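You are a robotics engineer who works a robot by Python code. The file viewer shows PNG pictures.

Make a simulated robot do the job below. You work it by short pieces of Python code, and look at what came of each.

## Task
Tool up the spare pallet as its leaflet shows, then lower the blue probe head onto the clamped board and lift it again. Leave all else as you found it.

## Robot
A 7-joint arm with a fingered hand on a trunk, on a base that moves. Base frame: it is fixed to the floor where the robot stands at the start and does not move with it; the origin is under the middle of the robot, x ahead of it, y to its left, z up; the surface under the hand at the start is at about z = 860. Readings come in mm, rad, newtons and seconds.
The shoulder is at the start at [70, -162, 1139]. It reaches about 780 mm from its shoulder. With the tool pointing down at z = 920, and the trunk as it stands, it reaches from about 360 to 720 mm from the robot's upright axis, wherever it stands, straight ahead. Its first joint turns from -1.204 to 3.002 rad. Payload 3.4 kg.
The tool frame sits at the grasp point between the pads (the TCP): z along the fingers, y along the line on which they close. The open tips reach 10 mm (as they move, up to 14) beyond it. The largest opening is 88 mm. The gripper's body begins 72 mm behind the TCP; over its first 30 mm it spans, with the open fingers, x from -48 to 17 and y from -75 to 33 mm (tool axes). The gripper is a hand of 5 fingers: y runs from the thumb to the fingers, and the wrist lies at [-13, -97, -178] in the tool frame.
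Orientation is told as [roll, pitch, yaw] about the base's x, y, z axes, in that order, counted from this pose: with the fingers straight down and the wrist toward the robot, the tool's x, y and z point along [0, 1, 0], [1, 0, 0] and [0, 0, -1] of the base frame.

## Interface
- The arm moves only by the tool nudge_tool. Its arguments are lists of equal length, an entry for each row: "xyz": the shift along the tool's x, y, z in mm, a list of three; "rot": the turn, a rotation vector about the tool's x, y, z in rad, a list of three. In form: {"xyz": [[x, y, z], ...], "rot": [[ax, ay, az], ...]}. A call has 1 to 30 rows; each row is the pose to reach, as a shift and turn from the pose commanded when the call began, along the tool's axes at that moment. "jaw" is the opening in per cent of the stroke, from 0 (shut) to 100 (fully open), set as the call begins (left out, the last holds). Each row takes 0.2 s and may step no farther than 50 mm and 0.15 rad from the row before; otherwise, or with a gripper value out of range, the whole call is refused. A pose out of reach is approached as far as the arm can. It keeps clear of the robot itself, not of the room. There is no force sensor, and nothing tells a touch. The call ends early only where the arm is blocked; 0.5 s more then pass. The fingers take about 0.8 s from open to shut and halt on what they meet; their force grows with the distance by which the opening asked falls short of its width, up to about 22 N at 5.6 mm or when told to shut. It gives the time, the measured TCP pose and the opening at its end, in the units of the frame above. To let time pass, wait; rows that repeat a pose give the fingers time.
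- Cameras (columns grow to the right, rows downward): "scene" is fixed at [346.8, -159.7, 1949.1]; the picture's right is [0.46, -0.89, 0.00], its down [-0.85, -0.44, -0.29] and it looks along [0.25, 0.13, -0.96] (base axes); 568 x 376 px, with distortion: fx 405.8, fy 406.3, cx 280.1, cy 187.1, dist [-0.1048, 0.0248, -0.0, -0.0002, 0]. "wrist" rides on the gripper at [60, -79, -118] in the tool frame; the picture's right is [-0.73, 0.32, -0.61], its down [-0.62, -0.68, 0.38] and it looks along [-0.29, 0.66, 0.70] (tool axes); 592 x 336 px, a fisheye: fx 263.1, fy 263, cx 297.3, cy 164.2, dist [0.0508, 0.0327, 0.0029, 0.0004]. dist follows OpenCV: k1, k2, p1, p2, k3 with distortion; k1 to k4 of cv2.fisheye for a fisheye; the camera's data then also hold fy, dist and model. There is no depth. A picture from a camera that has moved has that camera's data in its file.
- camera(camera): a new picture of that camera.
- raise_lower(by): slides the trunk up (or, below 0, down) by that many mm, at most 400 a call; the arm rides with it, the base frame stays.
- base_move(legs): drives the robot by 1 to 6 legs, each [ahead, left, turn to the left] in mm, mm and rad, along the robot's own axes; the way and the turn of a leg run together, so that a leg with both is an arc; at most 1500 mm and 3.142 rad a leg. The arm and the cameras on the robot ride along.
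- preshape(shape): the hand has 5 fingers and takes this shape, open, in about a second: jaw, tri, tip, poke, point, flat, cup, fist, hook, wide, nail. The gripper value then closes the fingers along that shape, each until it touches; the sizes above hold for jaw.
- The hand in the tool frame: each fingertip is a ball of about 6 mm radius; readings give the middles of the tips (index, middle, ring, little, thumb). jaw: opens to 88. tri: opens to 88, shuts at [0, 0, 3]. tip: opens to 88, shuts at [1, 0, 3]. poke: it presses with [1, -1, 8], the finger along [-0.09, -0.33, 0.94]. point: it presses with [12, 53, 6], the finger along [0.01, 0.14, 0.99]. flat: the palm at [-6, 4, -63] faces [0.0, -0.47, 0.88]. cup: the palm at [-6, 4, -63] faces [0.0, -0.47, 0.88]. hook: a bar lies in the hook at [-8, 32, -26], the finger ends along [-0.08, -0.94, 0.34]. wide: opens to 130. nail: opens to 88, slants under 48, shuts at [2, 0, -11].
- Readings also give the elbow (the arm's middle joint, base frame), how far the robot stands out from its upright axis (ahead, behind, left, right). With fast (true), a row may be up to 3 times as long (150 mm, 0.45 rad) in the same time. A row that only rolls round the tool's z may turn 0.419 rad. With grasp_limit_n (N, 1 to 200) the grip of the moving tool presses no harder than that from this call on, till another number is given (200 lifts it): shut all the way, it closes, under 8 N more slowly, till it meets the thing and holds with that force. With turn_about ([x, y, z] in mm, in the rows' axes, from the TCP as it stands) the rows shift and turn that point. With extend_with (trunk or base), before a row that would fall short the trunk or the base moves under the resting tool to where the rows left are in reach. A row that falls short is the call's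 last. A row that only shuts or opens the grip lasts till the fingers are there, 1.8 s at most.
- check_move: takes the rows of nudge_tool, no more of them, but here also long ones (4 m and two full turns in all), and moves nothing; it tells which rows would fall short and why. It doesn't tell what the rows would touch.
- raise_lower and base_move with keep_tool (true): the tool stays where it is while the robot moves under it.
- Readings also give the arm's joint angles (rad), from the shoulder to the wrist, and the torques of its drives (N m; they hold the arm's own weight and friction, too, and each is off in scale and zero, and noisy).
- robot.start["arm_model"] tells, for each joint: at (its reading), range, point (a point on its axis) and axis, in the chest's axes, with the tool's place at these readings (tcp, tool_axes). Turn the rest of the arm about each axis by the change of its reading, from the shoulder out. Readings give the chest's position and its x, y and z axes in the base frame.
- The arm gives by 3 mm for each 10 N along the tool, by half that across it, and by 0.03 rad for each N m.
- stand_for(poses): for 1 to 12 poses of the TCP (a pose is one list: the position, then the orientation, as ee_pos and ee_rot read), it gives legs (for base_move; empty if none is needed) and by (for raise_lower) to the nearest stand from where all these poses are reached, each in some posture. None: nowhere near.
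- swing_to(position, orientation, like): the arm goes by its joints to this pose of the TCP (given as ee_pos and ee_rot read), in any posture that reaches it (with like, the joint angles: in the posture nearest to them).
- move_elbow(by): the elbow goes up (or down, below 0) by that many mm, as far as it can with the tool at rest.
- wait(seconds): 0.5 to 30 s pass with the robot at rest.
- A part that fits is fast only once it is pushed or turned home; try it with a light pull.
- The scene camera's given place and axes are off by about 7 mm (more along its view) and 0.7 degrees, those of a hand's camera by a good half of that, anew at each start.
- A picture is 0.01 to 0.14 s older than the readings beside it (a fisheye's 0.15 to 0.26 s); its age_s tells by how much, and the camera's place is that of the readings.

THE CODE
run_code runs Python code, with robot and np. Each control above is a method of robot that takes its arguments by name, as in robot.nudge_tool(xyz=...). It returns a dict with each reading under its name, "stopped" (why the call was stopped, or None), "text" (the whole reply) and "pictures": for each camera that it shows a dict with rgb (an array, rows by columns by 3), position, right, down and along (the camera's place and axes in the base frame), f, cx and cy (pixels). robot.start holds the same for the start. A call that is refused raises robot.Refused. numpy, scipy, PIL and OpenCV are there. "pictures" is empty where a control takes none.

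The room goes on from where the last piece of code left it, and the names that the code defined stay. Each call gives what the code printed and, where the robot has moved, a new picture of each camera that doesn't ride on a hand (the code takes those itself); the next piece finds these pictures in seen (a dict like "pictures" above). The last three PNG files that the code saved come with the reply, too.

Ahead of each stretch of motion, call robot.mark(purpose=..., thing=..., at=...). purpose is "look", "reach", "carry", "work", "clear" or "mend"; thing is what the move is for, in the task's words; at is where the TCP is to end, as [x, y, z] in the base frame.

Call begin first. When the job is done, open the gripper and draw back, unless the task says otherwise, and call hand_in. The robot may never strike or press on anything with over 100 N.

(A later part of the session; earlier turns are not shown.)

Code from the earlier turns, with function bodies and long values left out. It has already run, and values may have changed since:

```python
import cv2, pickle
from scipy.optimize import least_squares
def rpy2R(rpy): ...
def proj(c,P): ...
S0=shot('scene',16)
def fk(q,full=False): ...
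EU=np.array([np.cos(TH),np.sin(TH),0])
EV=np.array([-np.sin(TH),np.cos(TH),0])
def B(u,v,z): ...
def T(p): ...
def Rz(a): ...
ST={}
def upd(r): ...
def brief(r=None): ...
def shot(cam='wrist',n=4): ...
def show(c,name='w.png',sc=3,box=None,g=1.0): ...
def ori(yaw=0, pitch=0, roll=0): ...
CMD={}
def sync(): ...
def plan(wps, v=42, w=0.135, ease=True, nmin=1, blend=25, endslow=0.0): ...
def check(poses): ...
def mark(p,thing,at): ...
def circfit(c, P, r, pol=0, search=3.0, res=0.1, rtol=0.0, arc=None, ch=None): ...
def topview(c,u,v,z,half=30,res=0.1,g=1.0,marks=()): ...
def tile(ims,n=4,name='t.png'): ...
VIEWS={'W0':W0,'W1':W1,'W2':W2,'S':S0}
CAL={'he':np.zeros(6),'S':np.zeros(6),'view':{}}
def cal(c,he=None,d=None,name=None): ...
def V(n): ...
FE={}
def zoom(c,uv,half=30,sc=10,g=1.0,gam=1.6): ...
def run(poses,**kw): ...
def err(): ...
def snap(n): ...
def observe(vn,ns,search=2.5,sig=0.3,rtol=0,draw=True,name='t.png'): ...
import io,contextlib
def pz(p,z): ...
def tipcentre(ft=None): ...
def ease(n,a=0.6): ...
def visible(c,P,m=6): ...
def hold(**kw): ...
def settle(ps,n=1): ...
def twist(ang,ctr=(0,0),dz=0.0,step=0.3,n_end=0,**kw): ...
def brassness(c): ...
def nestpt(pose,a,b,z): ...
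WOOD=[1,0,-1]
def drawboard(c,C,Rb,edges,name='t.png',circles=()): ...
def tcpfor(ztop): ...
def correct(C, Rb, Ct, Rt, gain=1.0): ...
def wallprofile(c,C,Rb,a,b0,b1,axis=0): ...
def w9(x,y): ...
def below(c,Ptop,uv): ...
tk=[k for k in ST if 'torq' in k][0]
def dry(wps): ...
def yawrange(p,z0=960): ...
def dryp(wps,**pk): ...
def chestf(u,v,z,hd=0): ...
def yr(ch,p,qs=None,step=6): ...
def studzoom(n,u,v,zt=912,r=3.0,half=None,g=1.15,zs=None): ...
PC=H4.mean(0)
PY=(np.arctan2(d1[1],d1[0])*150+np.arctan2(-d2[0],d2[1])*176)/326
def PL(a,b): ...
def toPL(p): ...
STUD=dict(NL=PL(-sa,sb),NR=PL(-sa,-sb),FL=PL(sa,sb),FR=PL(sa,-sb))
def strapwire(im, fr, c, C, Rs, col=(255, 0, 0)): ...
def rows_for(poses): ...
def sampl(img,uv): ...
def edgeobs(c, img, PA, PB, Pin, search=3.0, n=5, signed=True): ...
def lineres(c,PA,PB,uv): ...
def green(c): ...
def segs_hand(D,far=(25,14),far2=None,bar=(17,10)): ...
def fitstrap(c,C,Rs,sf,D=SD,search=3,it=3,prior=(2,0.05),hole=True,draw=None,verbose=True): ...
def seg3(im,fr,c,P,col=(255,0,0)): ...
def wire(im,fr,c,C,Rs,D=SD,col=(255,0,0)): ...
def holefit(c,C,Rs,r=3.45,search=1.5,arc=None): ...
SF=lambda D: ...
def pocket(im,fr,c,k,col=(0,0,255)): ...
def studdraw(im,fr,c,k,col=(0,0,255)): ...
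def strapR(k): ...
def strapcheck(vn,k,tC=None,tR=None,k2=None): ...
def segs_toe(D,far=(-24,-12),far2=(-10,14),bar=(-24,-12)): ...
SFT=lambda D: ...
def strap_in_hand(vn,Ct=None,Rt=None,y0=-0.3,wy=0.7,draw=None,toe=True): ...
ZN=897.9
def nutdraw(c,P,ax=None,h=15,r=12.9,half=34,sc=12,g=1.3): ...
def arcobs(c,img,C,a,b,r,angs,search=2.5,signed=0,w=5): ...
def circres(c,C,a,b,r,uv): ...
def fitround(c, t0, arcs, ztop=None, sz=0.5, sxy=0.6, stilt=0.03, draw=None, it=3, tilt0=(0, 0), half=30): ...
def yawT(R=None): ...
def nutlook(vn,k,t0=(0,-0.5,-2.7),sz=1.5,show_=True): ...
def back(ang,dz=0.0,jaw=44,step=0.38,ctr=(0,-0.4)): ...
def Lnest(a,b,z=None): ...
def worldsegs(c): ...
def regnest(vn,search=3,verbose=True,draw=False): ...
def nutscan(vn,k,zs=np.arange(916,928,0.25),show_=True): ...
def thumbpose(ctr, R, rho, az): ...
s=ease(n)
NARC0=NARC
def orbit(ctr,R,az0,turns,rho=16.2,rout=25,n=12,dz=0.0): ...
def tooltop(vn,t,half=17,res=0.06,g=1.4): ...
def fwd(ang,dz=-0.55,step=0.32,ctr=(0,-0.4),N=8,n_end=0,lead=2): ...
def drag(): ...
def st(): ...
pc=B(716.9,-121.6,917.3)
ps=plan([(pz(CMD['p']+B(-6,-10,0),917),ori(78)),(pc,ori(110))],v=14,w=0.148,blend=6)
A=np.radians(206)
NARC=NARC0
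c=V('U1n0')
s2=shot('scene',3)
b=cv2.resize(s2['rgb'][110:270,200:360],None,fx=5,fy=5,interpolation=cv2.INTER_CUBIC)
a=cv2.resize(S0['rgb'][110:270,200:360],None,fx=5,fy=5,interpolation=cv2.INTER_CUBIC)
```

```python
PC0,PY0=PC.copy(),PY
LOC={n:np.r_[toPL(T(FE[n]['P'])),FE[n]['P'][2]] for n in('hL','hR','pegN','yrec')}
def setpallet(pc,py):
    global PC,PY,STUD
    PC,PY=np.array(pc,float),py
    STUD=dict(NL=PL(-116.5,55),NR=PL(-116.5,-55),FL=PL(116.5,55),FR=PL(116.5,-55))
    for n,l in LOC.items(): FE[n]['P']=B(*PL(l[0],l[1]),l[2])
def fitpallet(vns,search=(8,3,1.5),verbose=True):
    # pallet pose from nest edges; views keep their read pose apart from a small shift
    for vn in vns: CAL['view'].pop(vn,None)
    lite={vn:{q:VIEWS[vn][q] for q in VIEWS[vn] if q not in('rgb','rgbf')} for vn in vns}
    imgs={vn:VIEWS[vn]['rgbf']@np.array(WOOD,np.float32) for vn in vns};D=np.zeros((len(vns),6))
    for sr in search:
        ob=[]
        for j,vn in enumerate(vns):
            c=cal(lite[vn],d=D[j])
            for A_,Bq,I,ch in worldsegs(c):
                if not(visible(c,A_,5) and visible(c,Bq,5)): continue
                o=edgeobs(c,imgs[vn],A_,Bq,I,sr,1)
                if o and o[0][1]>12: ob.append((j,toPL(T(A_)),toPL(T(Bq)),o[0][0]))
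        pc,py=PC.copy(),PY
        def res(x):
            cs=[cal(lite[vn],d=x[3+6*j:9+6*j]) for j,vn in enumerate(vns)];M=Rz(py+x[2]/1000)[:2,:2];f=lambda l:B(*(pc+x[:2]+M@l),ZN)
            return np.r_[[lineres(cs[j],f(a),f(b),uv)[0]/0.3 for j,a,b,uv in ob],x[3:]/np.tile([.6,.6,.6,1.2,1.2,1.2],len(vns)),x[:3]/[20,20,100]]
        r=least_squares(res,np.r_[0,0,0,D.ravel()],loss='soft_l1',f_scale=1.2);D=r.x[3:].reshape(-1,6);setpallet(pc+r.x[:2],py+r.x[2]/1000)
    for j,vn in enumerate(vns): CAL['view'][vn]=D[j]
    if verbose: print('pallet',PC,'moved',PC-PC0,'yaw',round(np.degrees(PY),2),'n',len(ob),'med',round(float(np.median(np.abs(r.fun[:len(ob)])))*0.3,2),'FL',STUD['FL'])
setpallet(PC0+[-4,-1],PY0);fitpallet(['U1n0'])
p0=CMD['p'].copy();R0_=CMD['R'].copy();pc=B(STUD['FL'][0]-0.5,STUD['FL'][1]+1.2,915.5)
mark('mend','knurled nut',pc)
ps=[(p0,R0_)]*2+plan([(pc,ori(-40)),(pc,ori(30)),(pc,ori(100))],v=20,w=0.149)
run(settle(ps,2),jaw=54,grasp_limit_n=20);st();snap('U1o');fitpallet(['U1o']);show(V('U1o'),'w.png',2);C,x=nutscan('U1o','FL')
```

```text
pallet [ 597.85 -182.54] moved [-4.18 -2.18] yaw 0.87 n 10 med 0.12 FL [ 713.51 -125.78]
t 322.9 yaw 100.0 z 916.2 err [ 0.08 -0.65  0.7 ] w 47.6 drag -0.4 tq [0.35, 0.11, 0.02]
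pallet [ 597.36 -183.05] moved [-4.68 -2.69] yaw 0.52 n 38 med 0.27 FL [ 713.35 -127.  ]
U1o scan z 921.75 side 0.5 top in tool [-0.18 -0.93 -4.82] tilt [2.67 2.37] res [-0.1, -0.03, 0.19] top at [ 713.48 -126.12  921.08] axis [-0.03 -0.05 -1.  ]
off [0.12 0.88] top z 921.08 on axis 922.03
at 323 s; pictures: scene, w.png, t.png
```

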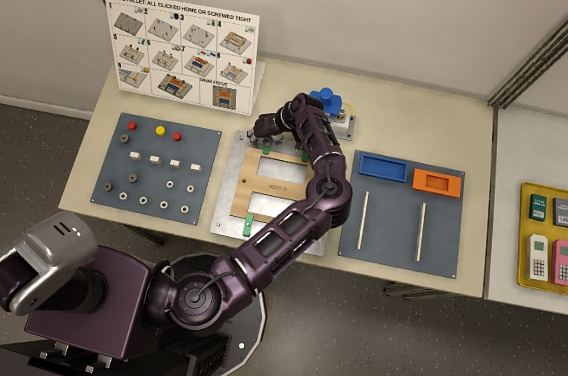

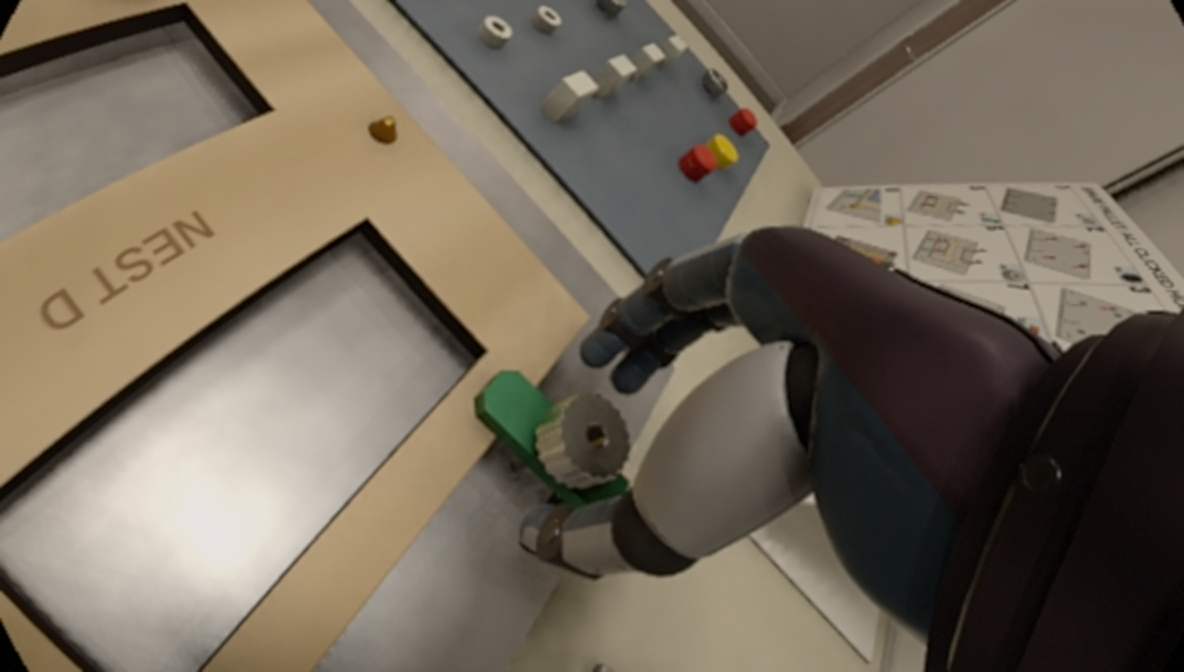

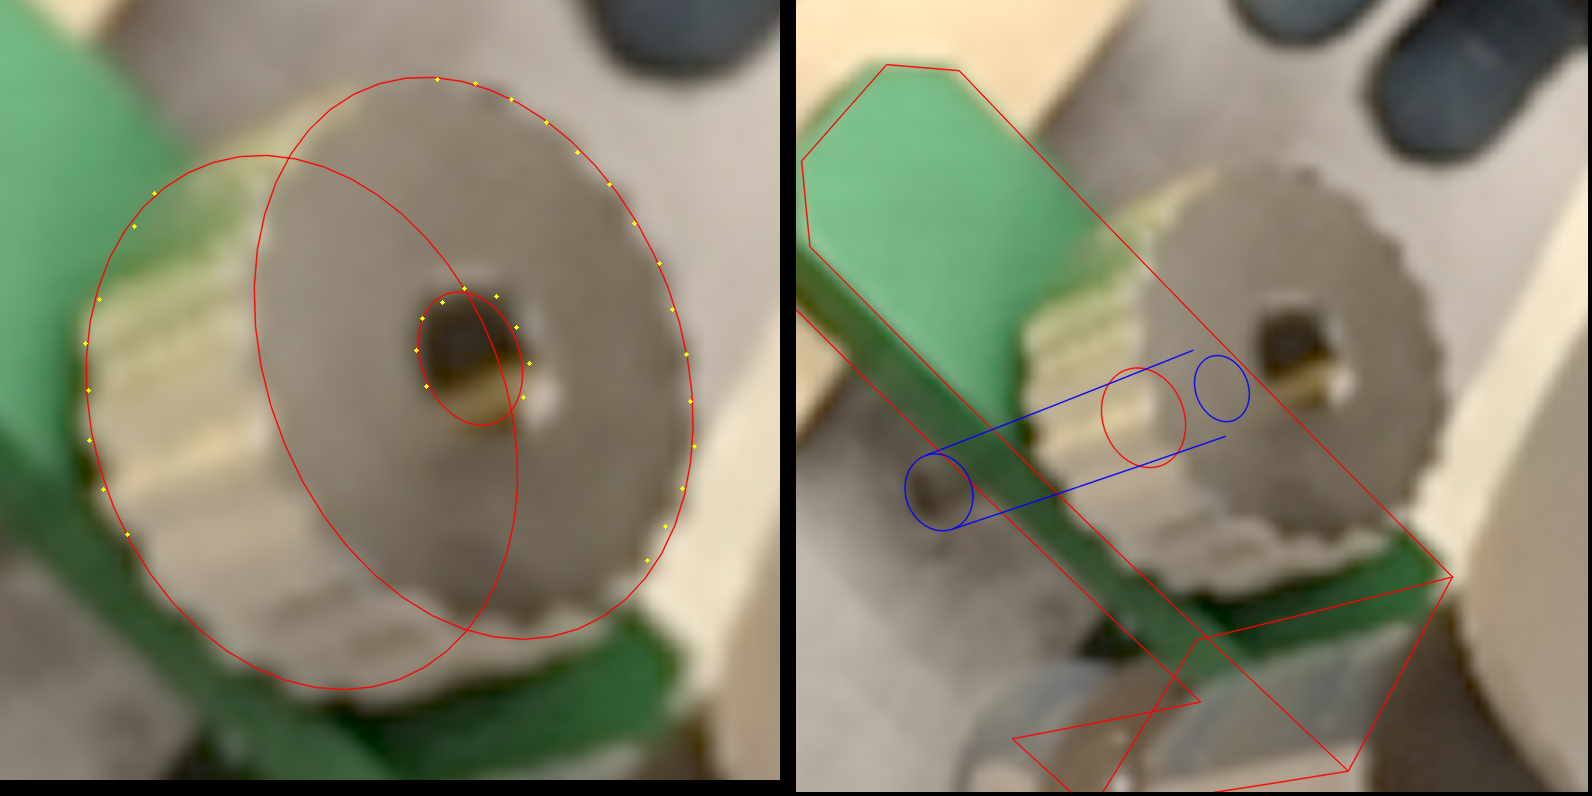

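```python
mark('work','knurled nut',CMD['p']+[0,0,1.5])
p=CMD['p']+[0,0,1.5]+CMD['R']@np.array([-0.1,-0.3,0])
run([(p,CMD['R'])]*5,jaw=0,grasp_limit_n=13);st();t0=np.array(ST[tk]);print(t0,ST['fingertips']);snap('U1p')
twist(np.radians(27),ctr=(0,-0.5),step=0.12,n_end=3);st();print(np.array(ST[tk])-t0,ST['fingertips'],err());snap('U1q')
def wrench(q,dtau):
    p,Rt,pts,axs=fk(np.array(q),True);J=np.c_[np.cross(axs,p-pts)/1000,axs@Rt[:,2]]
    w=np.array([1,1,1,1,4,4,8.]);x=np.linalg.lstsq(J*w[:,None],-np.array(dtau)*w,rcond=None)[0];return Rt.T@x[:3],x[3]
print(wrench(ST['joint angles'],np.array(ST[tk])-t0))
o=[]
for vn in('U1o','U1p','U1q'):
    c=regnest(vn,verbose=False);C,x=nutscan(vn,'FL',show_=False);t=T(C);o.append(topview(c,t[0],t[1],t[2],17,0.06,1.4,[(t[0],t[1],12.6)]))
tile(o,3)
```

```text
t 324.4 yaw 99.9 z 918.4 err [0.79 1.68 1.4 ] w 21.9 drag -0.0 tq [0.38, 0.01, -0.06]
[13.34  1.07  4.11 -0.62  0.38  0.01 -0.06] [[6.3, 14.2, 3.2], [-6.6, 14.5, 2.4], [-21.1, -6.0, -45.2], [-30.2, -6.7, -52.1], [-0.1, -20.3, 1.6]]
t 326.5 yaw 73.3 z 919.7 err [ 0.69 -0.1   2.7 ] w 16.4 drag 3.3 tq [0.26, 0.56, 0.06]
[-0.31 -0.03  1.48 -0.7  -0.12  0.55  0.12] [[8.4, 12.6, 3.2], [-6.6, 14.5, 2.4], [-21.1, -3.7, -55.5], [-31.3, -4.2, -59.0], [-2.4, -16.7, 2.4]] (array([ 0.69, -0.1 ,  2.7 ]), array([-0.03, -0.29,  0.29]))
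(array([ 2.28, -1.32, -1.11]), np.float64(-0.21597655578273772))
U1o scan z 921.75 side 0.5 top in tool [-0.17 -0.92 -4.79] tilt [2.53 2.13] res [-0.1, -0.03, 0.2] top at [ 713.46 -126.15  921.15] axis [-0.03 -0.05 -1.  ]
off [0.1  0.85] top z 921.15 on axis 922.05
U1p scan z 921.75 side 0.5 top in tool [-0.88 -0.92 -2.8 ] tilt [0.7  2.93] res [-0.11, -0.04, 0.15] top at [ 713.65 -126.22  920.97] axis [-0.05 -0.02 -1.  ]
off [0.3  0.78] top z 920.97 on axis 921.92
U1q scan z 922.25 side -0.5 top in tool [-1.74 -0.91 -3.7 ] tilt [2.55 1.06] res [-0.03, -0.17, 0.28] top at [ 714.01 -127.05  921.89] axis [-0.02 -0.04 -1.  ]
off [ 0.65 -0.05] top z 921.89 on axis 922.48
at 326 s; pictures: scene, t.png
```

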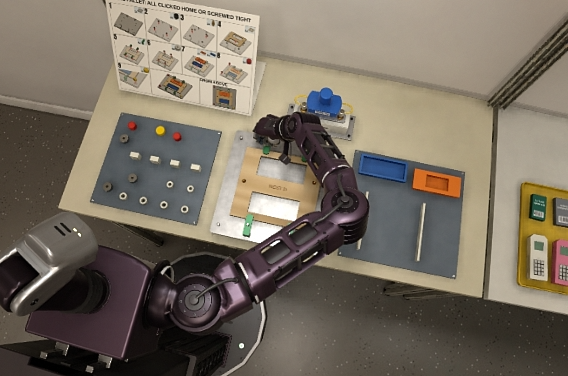

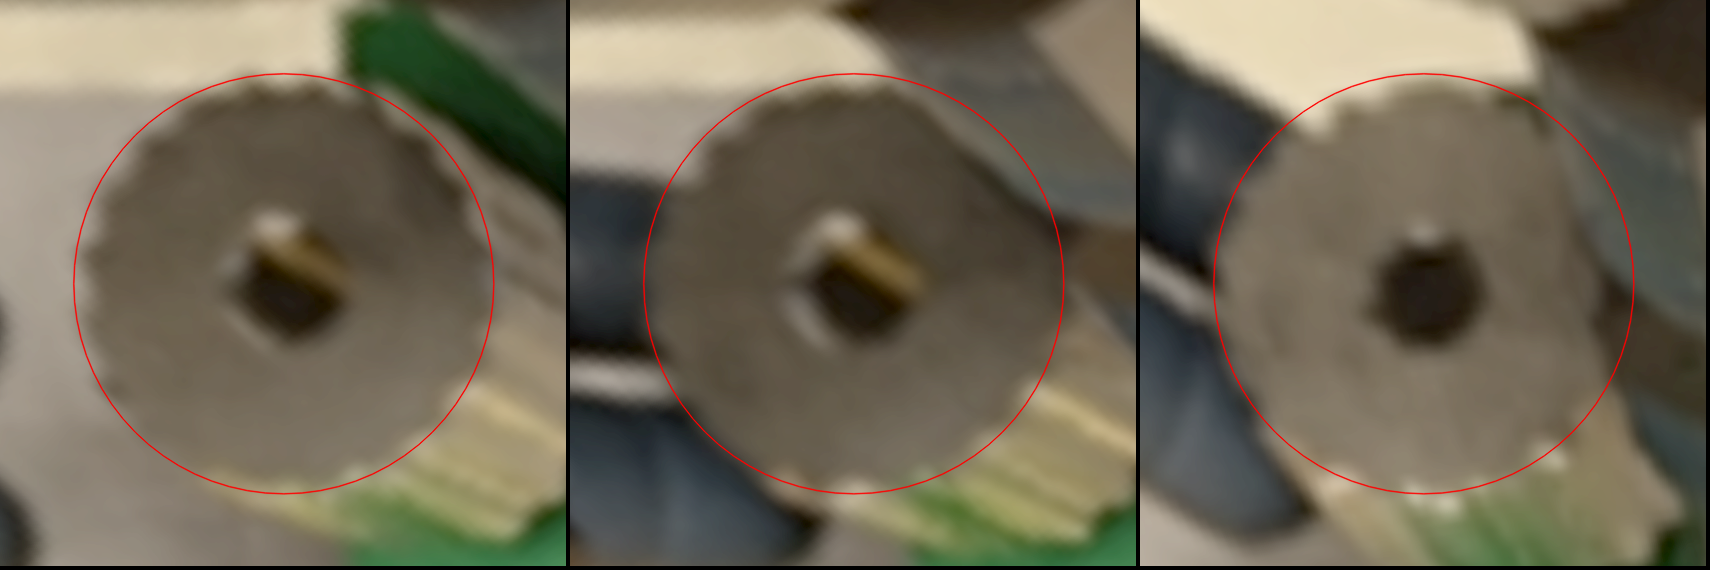

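```python
mark('work','knurled nut',CMD['p'])
twist(np.radians(9),ctr=(0,-0.5),step=0.12,n_end=3);st();print(np.array(ST[tk])-t0,ST['fingertips'],wrench(ST['joint angles'],np.array(ST[tk])-t0));snap('U1r')
def unroll(c,C,r0=10.5,r1=14.5,dz=0):
    an=np.radians(np.arange(0,360,0.25));rr=np.arange(r1,r0,-0.05)
    Q=C-[0,0,dz]+rr[:,None,None]*(np.cos(an)[None,:,None]*EU+np.sin(an)[None,:,None]*EV)
    uv=proj(c,Q.reshape(-1,3)).astype(np.float32).reshape(len(rr),len(an),2)
    im=cv2.remap(c['rgbf'],uv[...,0],uv[...,1],cv2.INTER_CUBIC);im=np.ascontiguousarray(np.clip(255*(np.maximum(im,0)/255)**(1/1.8)*1.4,0,255).astype(np.uint8))
    for a in range(0,360,18): cv2.line(im,(a*4,0),(a*4,12),(255,0,0),1)
    return im
o=[];o2=[]
for vn in('U1o','U1p','U1q','U1r'):
    c=regnest(vn,verbose=False);C,x=nutscan(vn,'FL',show_=False);o.append(unroll(c,C));o2.append(unroll(c,C,dz=12))
tile(o+o2,1)
```

```text
t 327.7 yaw 64.4 z 919.5 err [0.77 0.09 2.5 ] w 17.7 drag 3.4 tq [0.28, 0.74, 0.15]
[-0.61 -0.47  1.45 -0.26 -0.1   0.73  0.21] [[8.4, 12.6, 3.2], [-6.6, 14.5, 2.4], [-21.1, -3.7, -55.5], [-31.3, -4.2, -59.0], [-2.5, -16.9, 2.1]] (array([ 2.34, -3.38, -2.53]), np.float64(-0.3069713345700206))
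U1o scan z 921.75 side 0.5 top in tool [-0.17 -0.92 -4.79] tilt [2.53 2.13] res [-0.1, -0.03, 0.2] top at [ 713.46 -126.15  921.15] axis [-0.03 -0.05 -1.  ]
off [0.1  0.85] top z 921.15 on axis 922.05
U1p scan z 921.75 side 0.5 top in tool [-0.88 -0.92 -2.8 ] tilt [0.7  2.93] res [-0.11, -0.04, 0.15] top at [ 713.65 -126.22  920.97] axis [-0.05 -0.02 -1.  ]
off [0.3  0.78] top z 920.97 on axis 921.92
U1q scan z 922.25 side -0.5 top in tool [-1.74 -0.91 -3.7 ] tilt [2.55 1.06] res [-0.03, -0.17, 0.28] top at [ 714.01 -127.05  921.89] axis [-0.02 -0.04 -1.  ]
off [ 0.65 -0.05] top z 921.89 on axis 922.48
U1r scan z 922.0 side -0.5 top in tool [-1.34 -0.53 -3.72] tilt [1.26 2.75] res [-0.09, -0.1, 0.19] top at [ 714.36 -127.03  921.06] axis [-0.05  0.01 -1.  ]
off [ 1.01 -0.03] top z 921.06 on axis 922.08
at 328 s; pictures: scene, t.png
```

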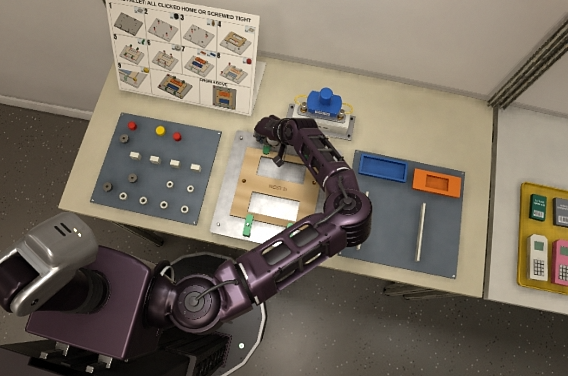

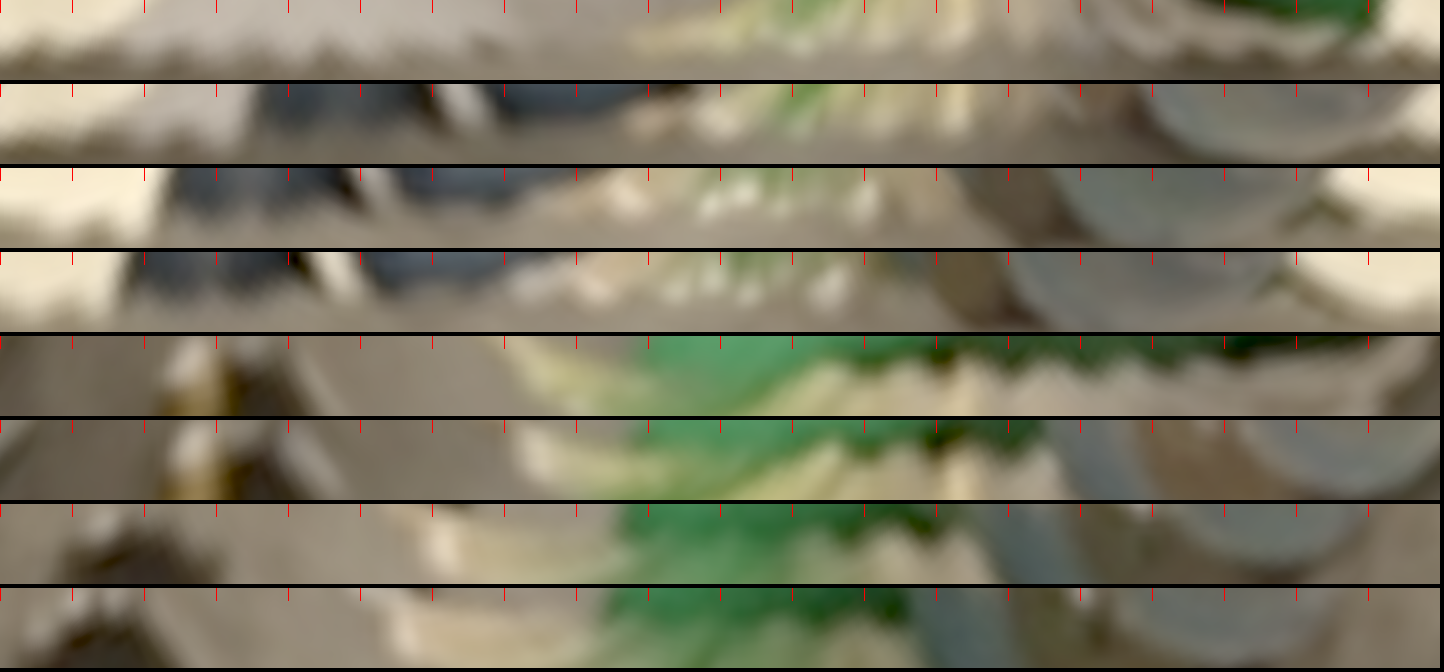

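```python
mark('work','knurled nut',CMD['p'])
def teeth(vns,k):
    o=[]
    for vn in vns:
        with contextlib.redirect_stdout(io.StringIO()):
            c=regnest(vn,verbose=False);C,x=nutscan(vn,k,show_=False)
        print(vn,'nut in tool',x[:3],'off',T(C)[:2]-STUD[k],'z',round(C[2],1));o.append(unroll(c,C))
    tile(o,1)
fwd(np.radians(27),dz=0,step=0.12,ctr=(-0.5,-0.5),N=22,n_end=3,lead=1);st();print(np.array(ST[tk])-t0,ST['fingertips'],wrench(ST['joint angles'],np.array(ST[tk])-t0));snap('U1s')
teeth(['U1q','U1r','U1s'],'FL');c=V('U1s');z,fr=zoom(c,proj(c,c['tp'])[0],48,9,1.4,1.8);tile([z],1,'w.png')
```

```text
t 330.0 yaw 37.1 z 920.1 err [3.37 2.9  3.1 ] w 5.3 drag -11.9 tq [0.05, -1.26, -0.08]
[-4.01  2.29 -3.21  0.42 -0.33 -1.27 -0.02] [[3.4, 6.3, 1.1], [-6.9, 6.7, 2.4], [-20.7, -3.3, -54.6], [-31.3, -4.2, -59.0], [10.2, 6.4, -4.3]] (array([ 1.82,  3.45, -6.65]), np.float64(-0.06682021652354847))
U1q nut in tool [-1.74 -0.91 -3.7 ] off [ 0.65 -0.05] z 921.9
U1r nut in tool [-1.34 -0.53 -3.72] off [ 1.01 -0.03] z 921.1
U1s nut in tool [-3.96 -7.91 -2.31] off [ 0.05 -2.89] z 922.7
at 330 s; pictures: scene, t.png, w.png
```

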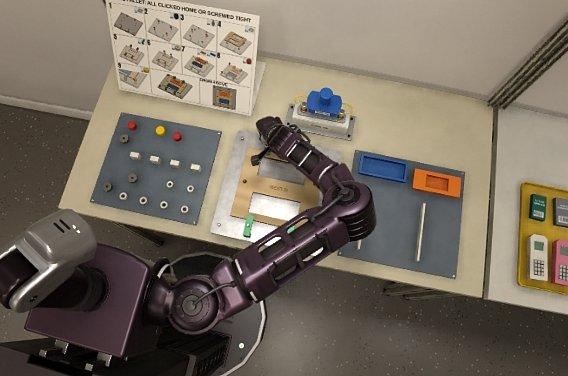

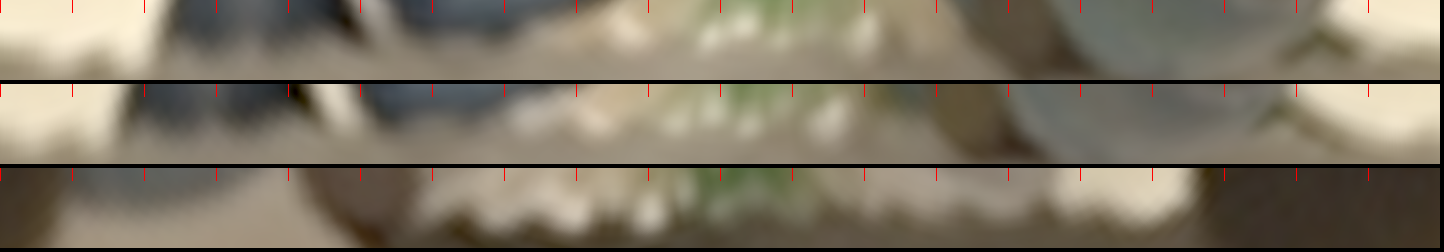

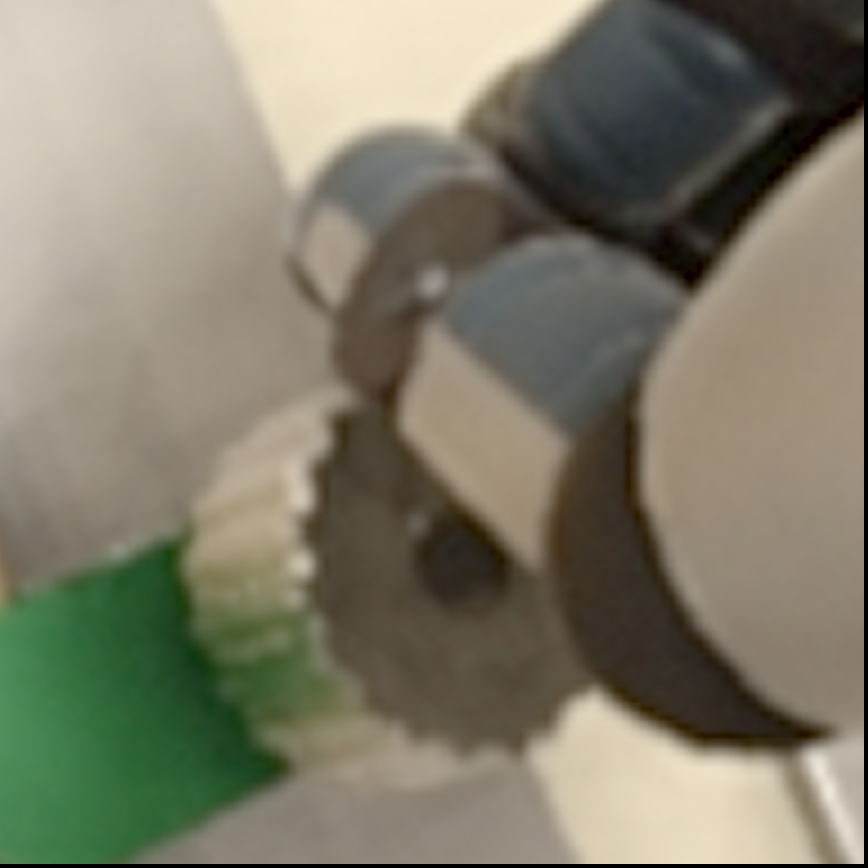

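```python
fitpallet(['U1s'])
p0=CMD['p'].copy();R0_=CMD['R'].copy();pc=B(STUD['FL'][0]-0.3,STUD['FL'][1]+0.5,916.0)
mark('mend','knurled nut',pc)
ps=[(p0+[0,0,2],R0_)]*3+plan([(pc,ori(100))],v=20,w=0.149)
run(settle(ps,2),jaw=54,grasp_limit_n=20);st();snap('U1t');fitpallet(['U1t']);show(V('U1t'),'w.png',2);C,x=nutscan('U1t','FL')
c=V('U1t');a=unroll(c,C);c=V('U1o');a0=unroll(c,B(713.46,-126.15,921.15));tile([a0,a],1,'u.png')
```

```text
pallet [ 597.17 -184.99] moved [-4.87 -4.63] yaw 0.34 n 16 med 0.09 FL [ 713.34 -129.31]
t 333.2 yaw 99.9 z 917.6 err [ 1.16 -0.76  1.6 ] w 48.3 drag -0.2 tq [0.44, 0.02, 0.01]
pallet [ 597.39 -185.94] moved [-4.65 -5.57] yaw 0.17 n 38 med 0.24 FL [ 713.72 -130.59]
U1t scan z 921.75 side 0.5 top in tool [ 0.12 -0.   -4.3 ] tilt [2.8  2.85] res [-0.06, -0.01, 0.15] top at [ 713.56 -129.83  921.47] axis [-0.03 -0.06 -1.  ]
off [-0.16  0.76] top z 921.47 on axis 922.13
at 333 s; pictures: scene, w.png, t.png, u.png
```

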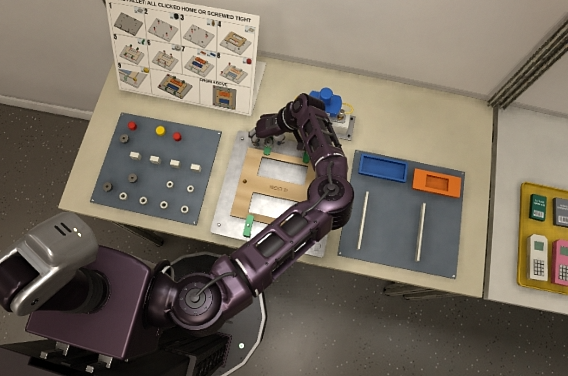

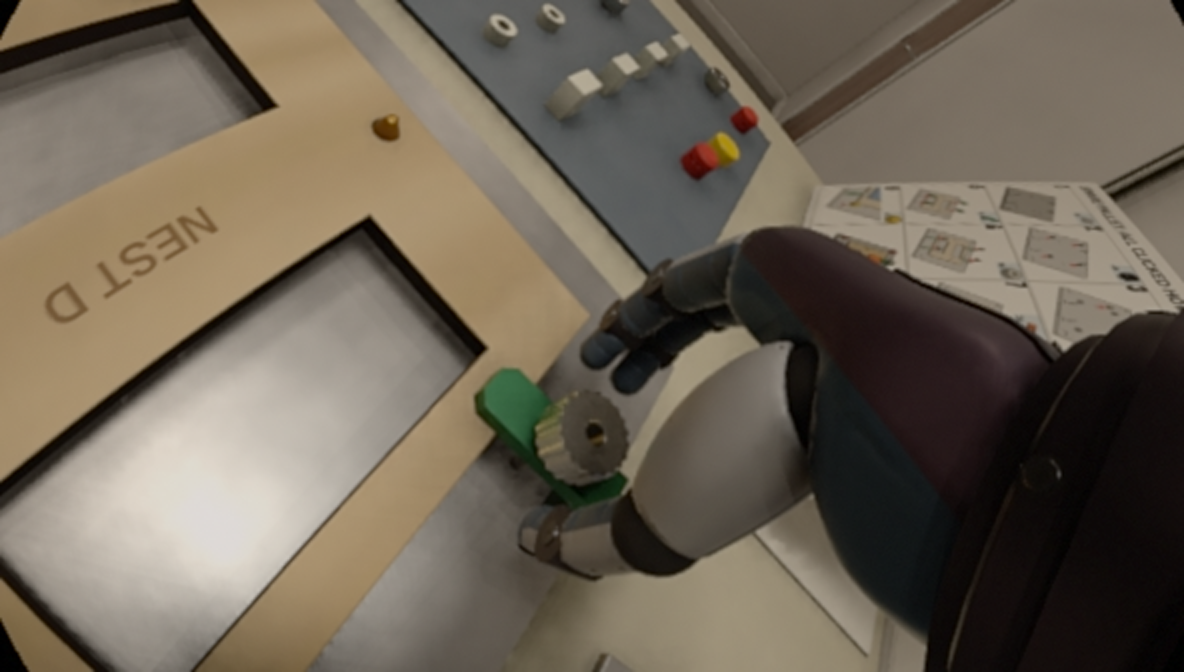

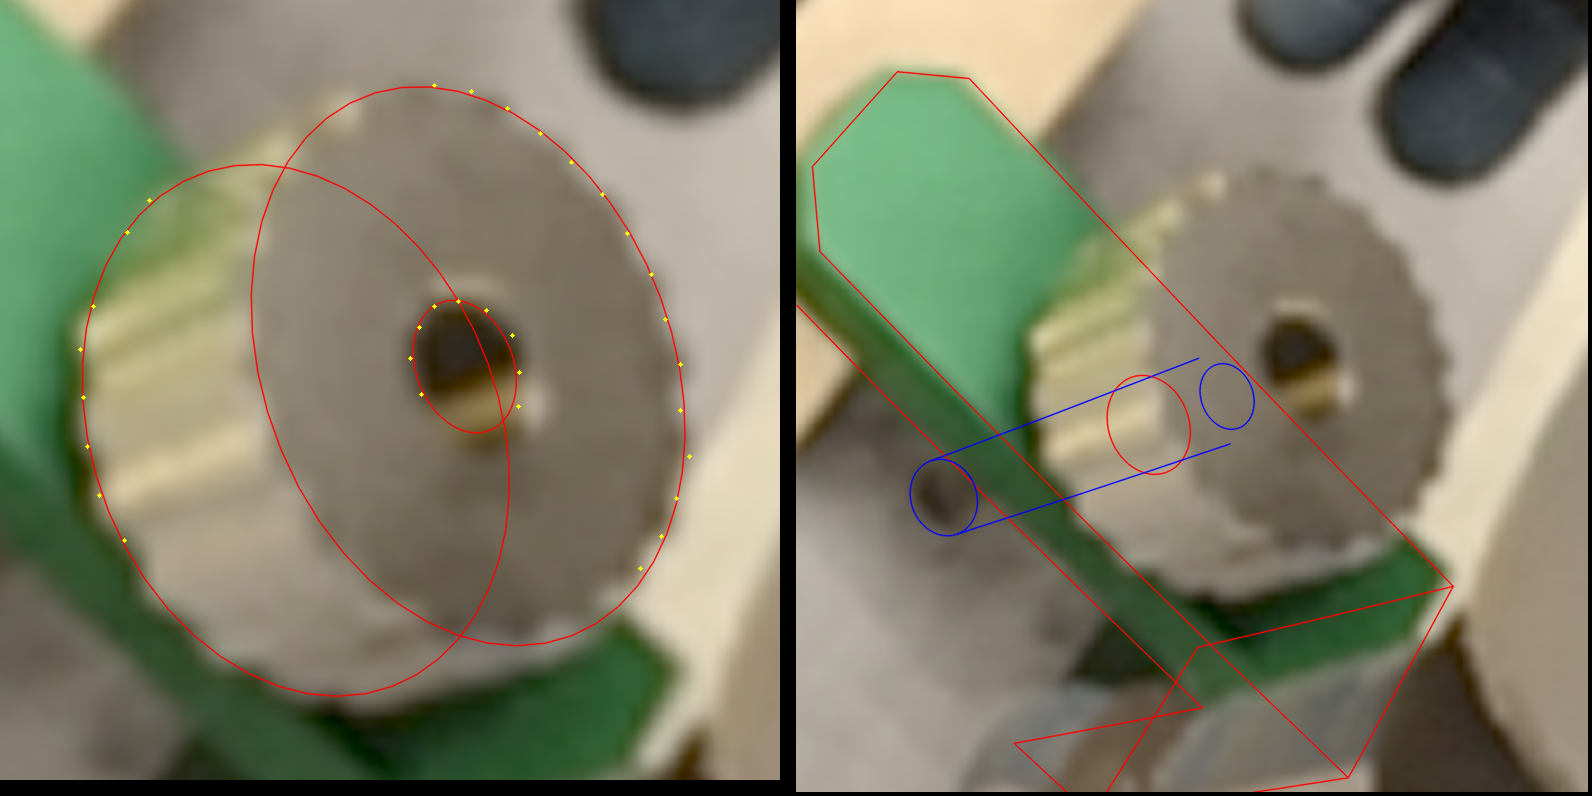

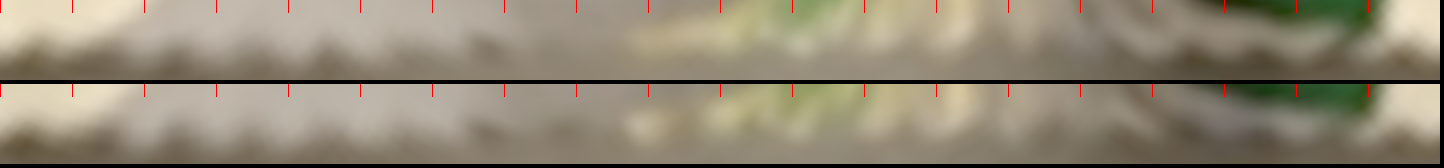

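```python
mark('work','knurled nut',CMD['p']-[0,0,2])
p=CMD['p']+[0,0,-2.0]+CMD['R']@np.array([0.0,0.4,0])
run([(p,CMD['R'])]*2);run([(p,CMD['R'])]*4,jaw=0,grasp_limit_n=14);st();print(ST['fingertips']);snap('U1u')
twist(np.radians(18),ctr=(0,-0.5),step=0.12,n_end=3);st();print(ST['fingertips']);snap('U1v')
twist(np.radians(9),ctr=(0,-0.5),step=0.12,n_end=3);st();print(ST['fingertips']);snap('U1w')
teeth(['U1t','U1u','U1v','U1w'],'FL')
```

```text
t 336.2 yaw 99.8 z 915.4 err [0.19 0.78 1.4 ] w 17.4 drag 0.5 tq [0.28, 0.0, -0.02]
[[8.3, 14.0, 4.0], [-7.9, 14.2, 3.3], [-21.0, -6.2, -52.7], [-29.4, -5.6, -58.0], [-0.3, -17.7, 3.4]]
t 338.0 yaw 82.2 z 915.4 err [-0.35  0.88  1.4 ] w 16.0 drag 3.4 tq [0.07, 0.43, 0.06]
[[7.4, 12.7, 4.7], [-6.5, 13.8, 1.8], [-20.3, -4.4, -55.2], [-31.1, -4.7, -59.2], [-2.9, -16.9, 2.4]]
t 339.3 yaw 73.6 z 915.6 err [-0.51  0.2   1.6 ] w 16.1 drag 3.9 tq [0.0, 0.74, 0.14]
[[7.8, 13.2, 3.2], [-5.7, 15.2, 3.4], [-20.3, -4.4, -55.2], [-31.1, -4.7, -59.2], [-2.9, -16.9, 2.4]]
U1t nut in tool [ 0.08  0.08 -4.22] off [-0.14  0.84] z 921.4
U1u nut in tool [ 0.2  -0.79 -5.94] off [0.08 0.62] z 921.1
U1v nut in tool [-0.86 -0.18 -5.31] off [0.87 0.58] z 921.0
U1w nut in tool [-0.93 -0.72 -6.14] off [0.73 0.05] z 921.7
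at 339 s; pictures: scene, t.png
```

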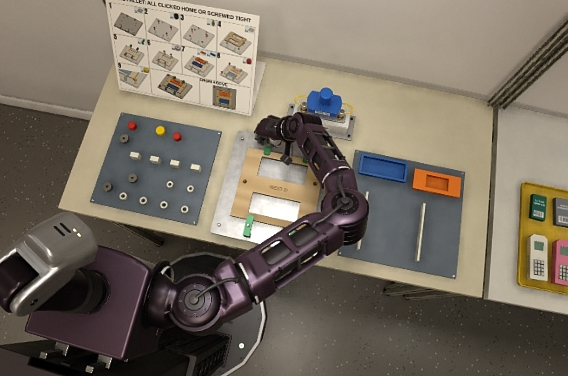

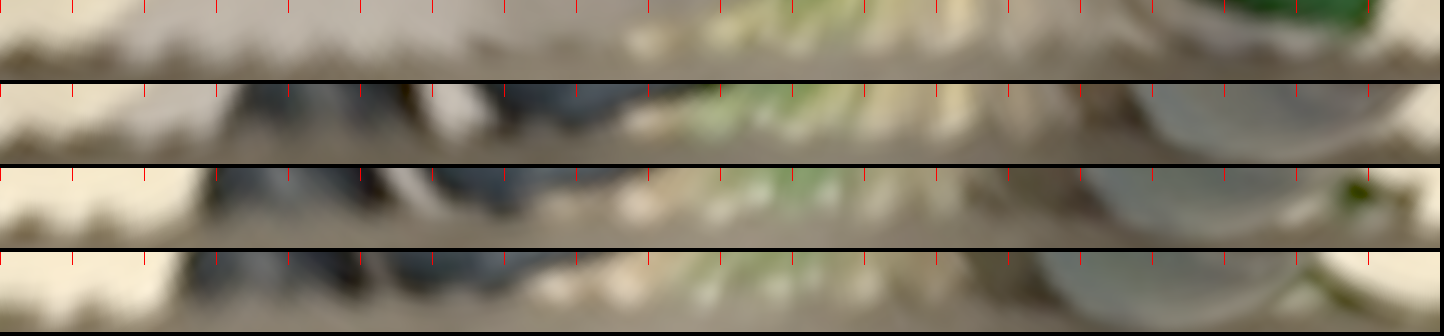

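```python
p=CMD['p'].copy();R=CMD['R']
g=T(FE['n1']['P']);ph=B(g[0]+0.8,g[1]+1.8,896)
mark('clear','knurled nut',pz(p,940))
run([(p,R),(pz(p,916),R)],jaw=48,grasp_limit_n=20)
mark('reach','knurled nut',ph)
wps=[(pz(p,942),R),(B(700,-60,950),ori(80)),(B(653,265,925),ori(90)),(ph,ori(90))]
ps=settle(plan(wps,v=44,w=0.148,endslow=1.0,blend=16),2);t=check(ps);print(len(ps),t[:300])
if 'short' not in t:
    run(ps);brief();print(err());snap('U2');c=V('U2');show(c,'w.png',2)
    P,r_,s=circfit(c,pz(FE['n1']['P'],880.6),12.8,0,3.5);print(T(P),c['tR'].T@(P-c['tp']),s)
    dr=[];C,dn,x=fitround(c,c['tR'].T@(P-c['tp']),NARC,draw=dr,sz=0.3,sxy=1.5,stilt=0.01);tile([dr[0][0]],1)
```

```text
15 every row is in reach
fingertips at the last pose, as now bent (base frame): [[540.0, 471.0, 894.0], [554.0, 474.0, 894.0], [576.0, 445.0, 944.0], [586.0, 447.0, 950.0], [561.0, 419.0, 895.0]]
t 343.9 T [650.14 287.01 897.4 ] rpyT [ 0.06  0.11 90.14] w 43.0 stop None q [ 1.29 -0.19 -1.78  0.99  1.73 -0.71 -0.52] chest [ 197.25   41.46 1238.5 ]
(array([ 0.17, -0.81,  1.4 ]), array([-0.11,  0.06,  0.14]))
[650.19 286.26 880.6 ] [ 0.17 -0.93 16.91] 1.3817494
top in tool [-0.04 -0.21 16.85] tilt [0.16 0.09] res [0.01, 0.03, 0.02] top at [650.4  286.98 880.66] axis [-0. -0. -1.]
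at 344 s; pictures: scene, w.png, t.png
```

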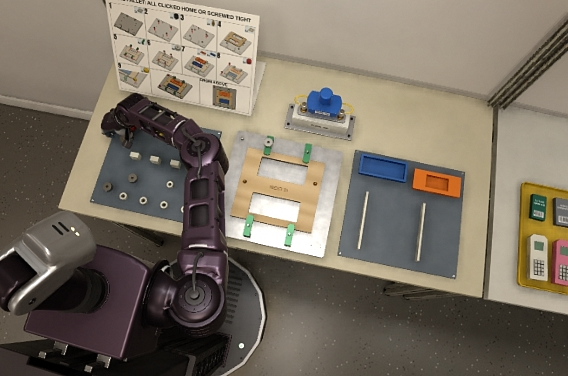

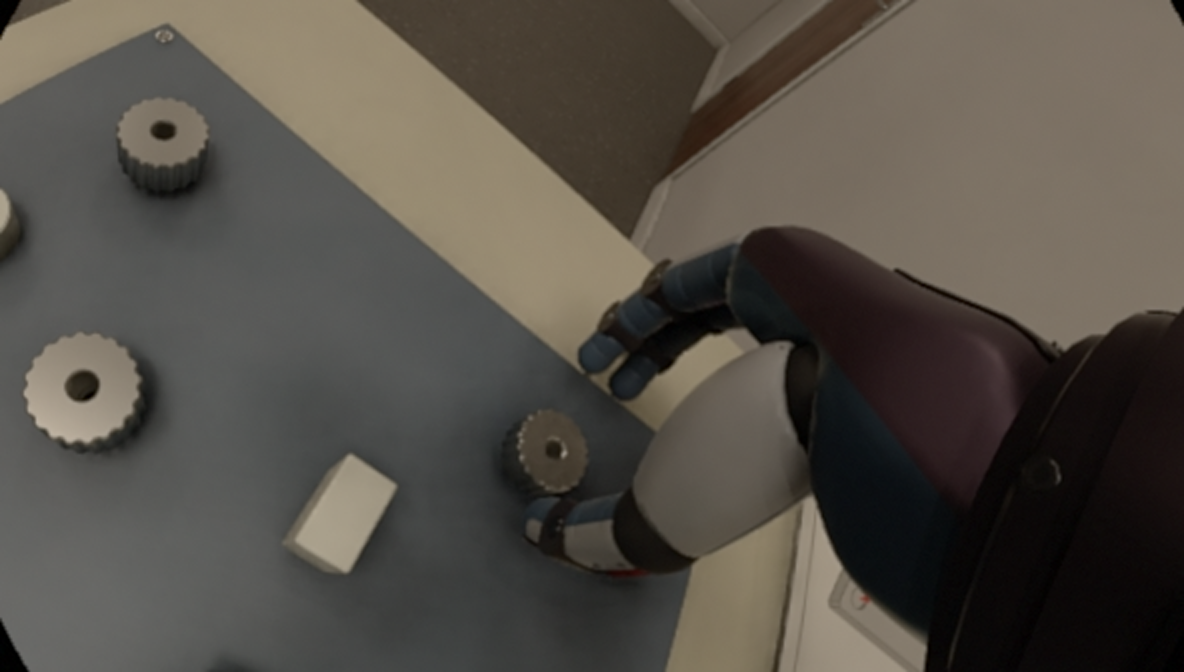

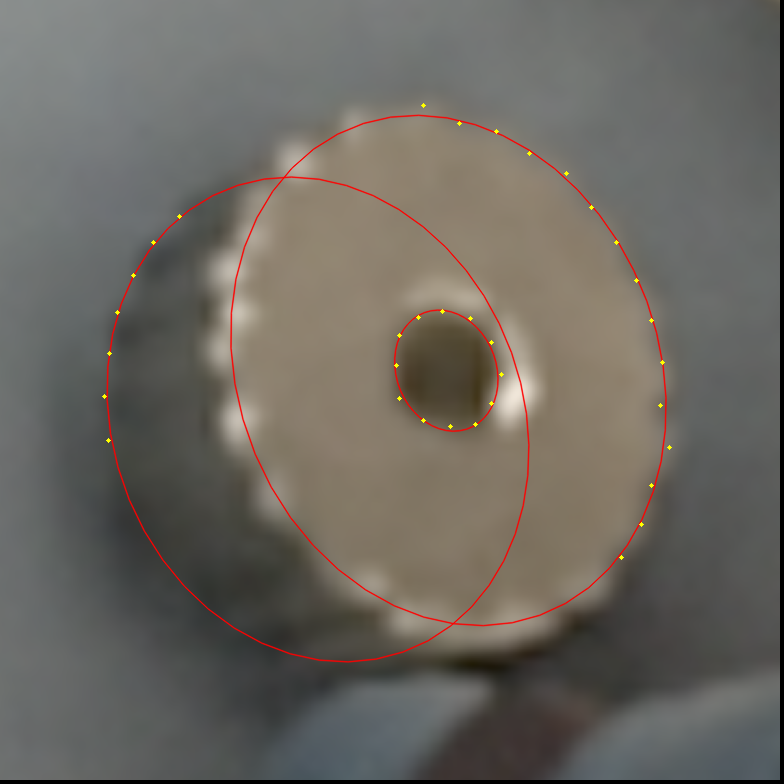

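```python
R=CMD['R'];pg=pz(CMD['p']+B(-0.4,0.2,0),877.2)
mark('reach','knurled nut',pg)
run(plan([(pg,R)],v=9),jaw=42)
hold(jaw=0,grasp_limit_n=7);brief();print(tipcentre())
su,sv=STUD['FR'];Rh_=ori(96);ph=B(su-0.5,sv+1.3,926)
wps=[(pz(pg,905),R),(B(655,230,935),R),(B(700,-130,952),ori(94)),(B(su-2,sv+8,945),Rh_),(ph,Rh_)]
ps=settle(plan(wps,v=44,w=0.148,endslow=1.2,blend=14),3);t=check(ps);print(len(ps),t[:300])
print(check(ps+[(ph,ori(y)) for y in range(80,-125,-15)])[:300])
if 'short' not in t:
    mark('carry','knurled nut',ph)
    run(ps);brief();print(err(),tipcentre());snap('U2h');fitpallet(['U2h']);c=V('U2h');show(c,'w.png',2)
    dr=[];C,dn,x=fitround(c,[0.1,-0.5,-2.5],NARC,draw=dr);print('bottom',T(C+dn*14)[:2]-STUD['FR'],T(C+dn*14)[2])
    z,fr=zoom(c,proj(c,c['tp']-[0,0,10])[0],48,8,1.4,1.8);wire(z,fr,c,B(*STUD['FR'],904.5),strapR('FR'));studdraw(z,fr,c,'FR');tile([dr[0][0],z],2);ims=observe('U2h',['hR'],search=2.5,rtol=0.6)
```

```text
t 346.6 T [649.95 287.48 877.8 ] rpyT [-0.06  0.11 90.14] w 19.6 stop None q [ 1.18 -0.2  -1.65  0.93  1.59 -0.77 -0.57] chest [ 197.1    42.43 1238.3 ]
(array([-1.18, -1.34]), np.float64(17.025149344535254))
19 every row is in reach
fingertips at the last pose, as now bent (base frame): [[740.0, -37.0, 925.0], [753.0, -31.0, 925.0], [773.0, -45.0, 978.0], [782.0, -42.0, 983.0], [758.0, -64.0, 926.0]]
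every row is in reach
fingertips at the last pose, as now bent (base frame): [[756.0, -62.0, 925.0], [742.0, -61.0, 925.0], [732.0, -38.0, 978.0], [723.0, -36.0, 983.0], [755.0, -29.0, 926.0]]
t 350.6 T [ 715.51 -240.59  927.6 ] rpyT [ 0.    0.23 95.81] w 19.7 stop None q [ 1.26  0.85 -1.5   0.95  2.15 -1.37 -1.72] chest [ 196.49   39.39 1238.5 ]
(array([ 1.96, -1.3 ,  1.6 ]), array([-0.23, -0.02, -0.19])) (array([-1.14, -0.86]), np.float64(16.588064099441787))
pallet [ 597.95 -185.48] moved [-4.08 -5.12] yaw 0.25 n 66 med 0.2 FL [ 714.22 -129.98]
top in tool [-1.18  0.06 -3.54] tilt [0.19 2.62] res [-0.05, 0.06, 0.11] top at [ 716.91 -240.33  931.35] axis [-0.03 -0.01 -1.  ]
bottom [ 1.75 -0.51] 917.3544687829916
U2h hR d [-0.03  0.8 ] r 5.34 s 1.98
at 351 s; pictures: scene, w.png, t.png
```

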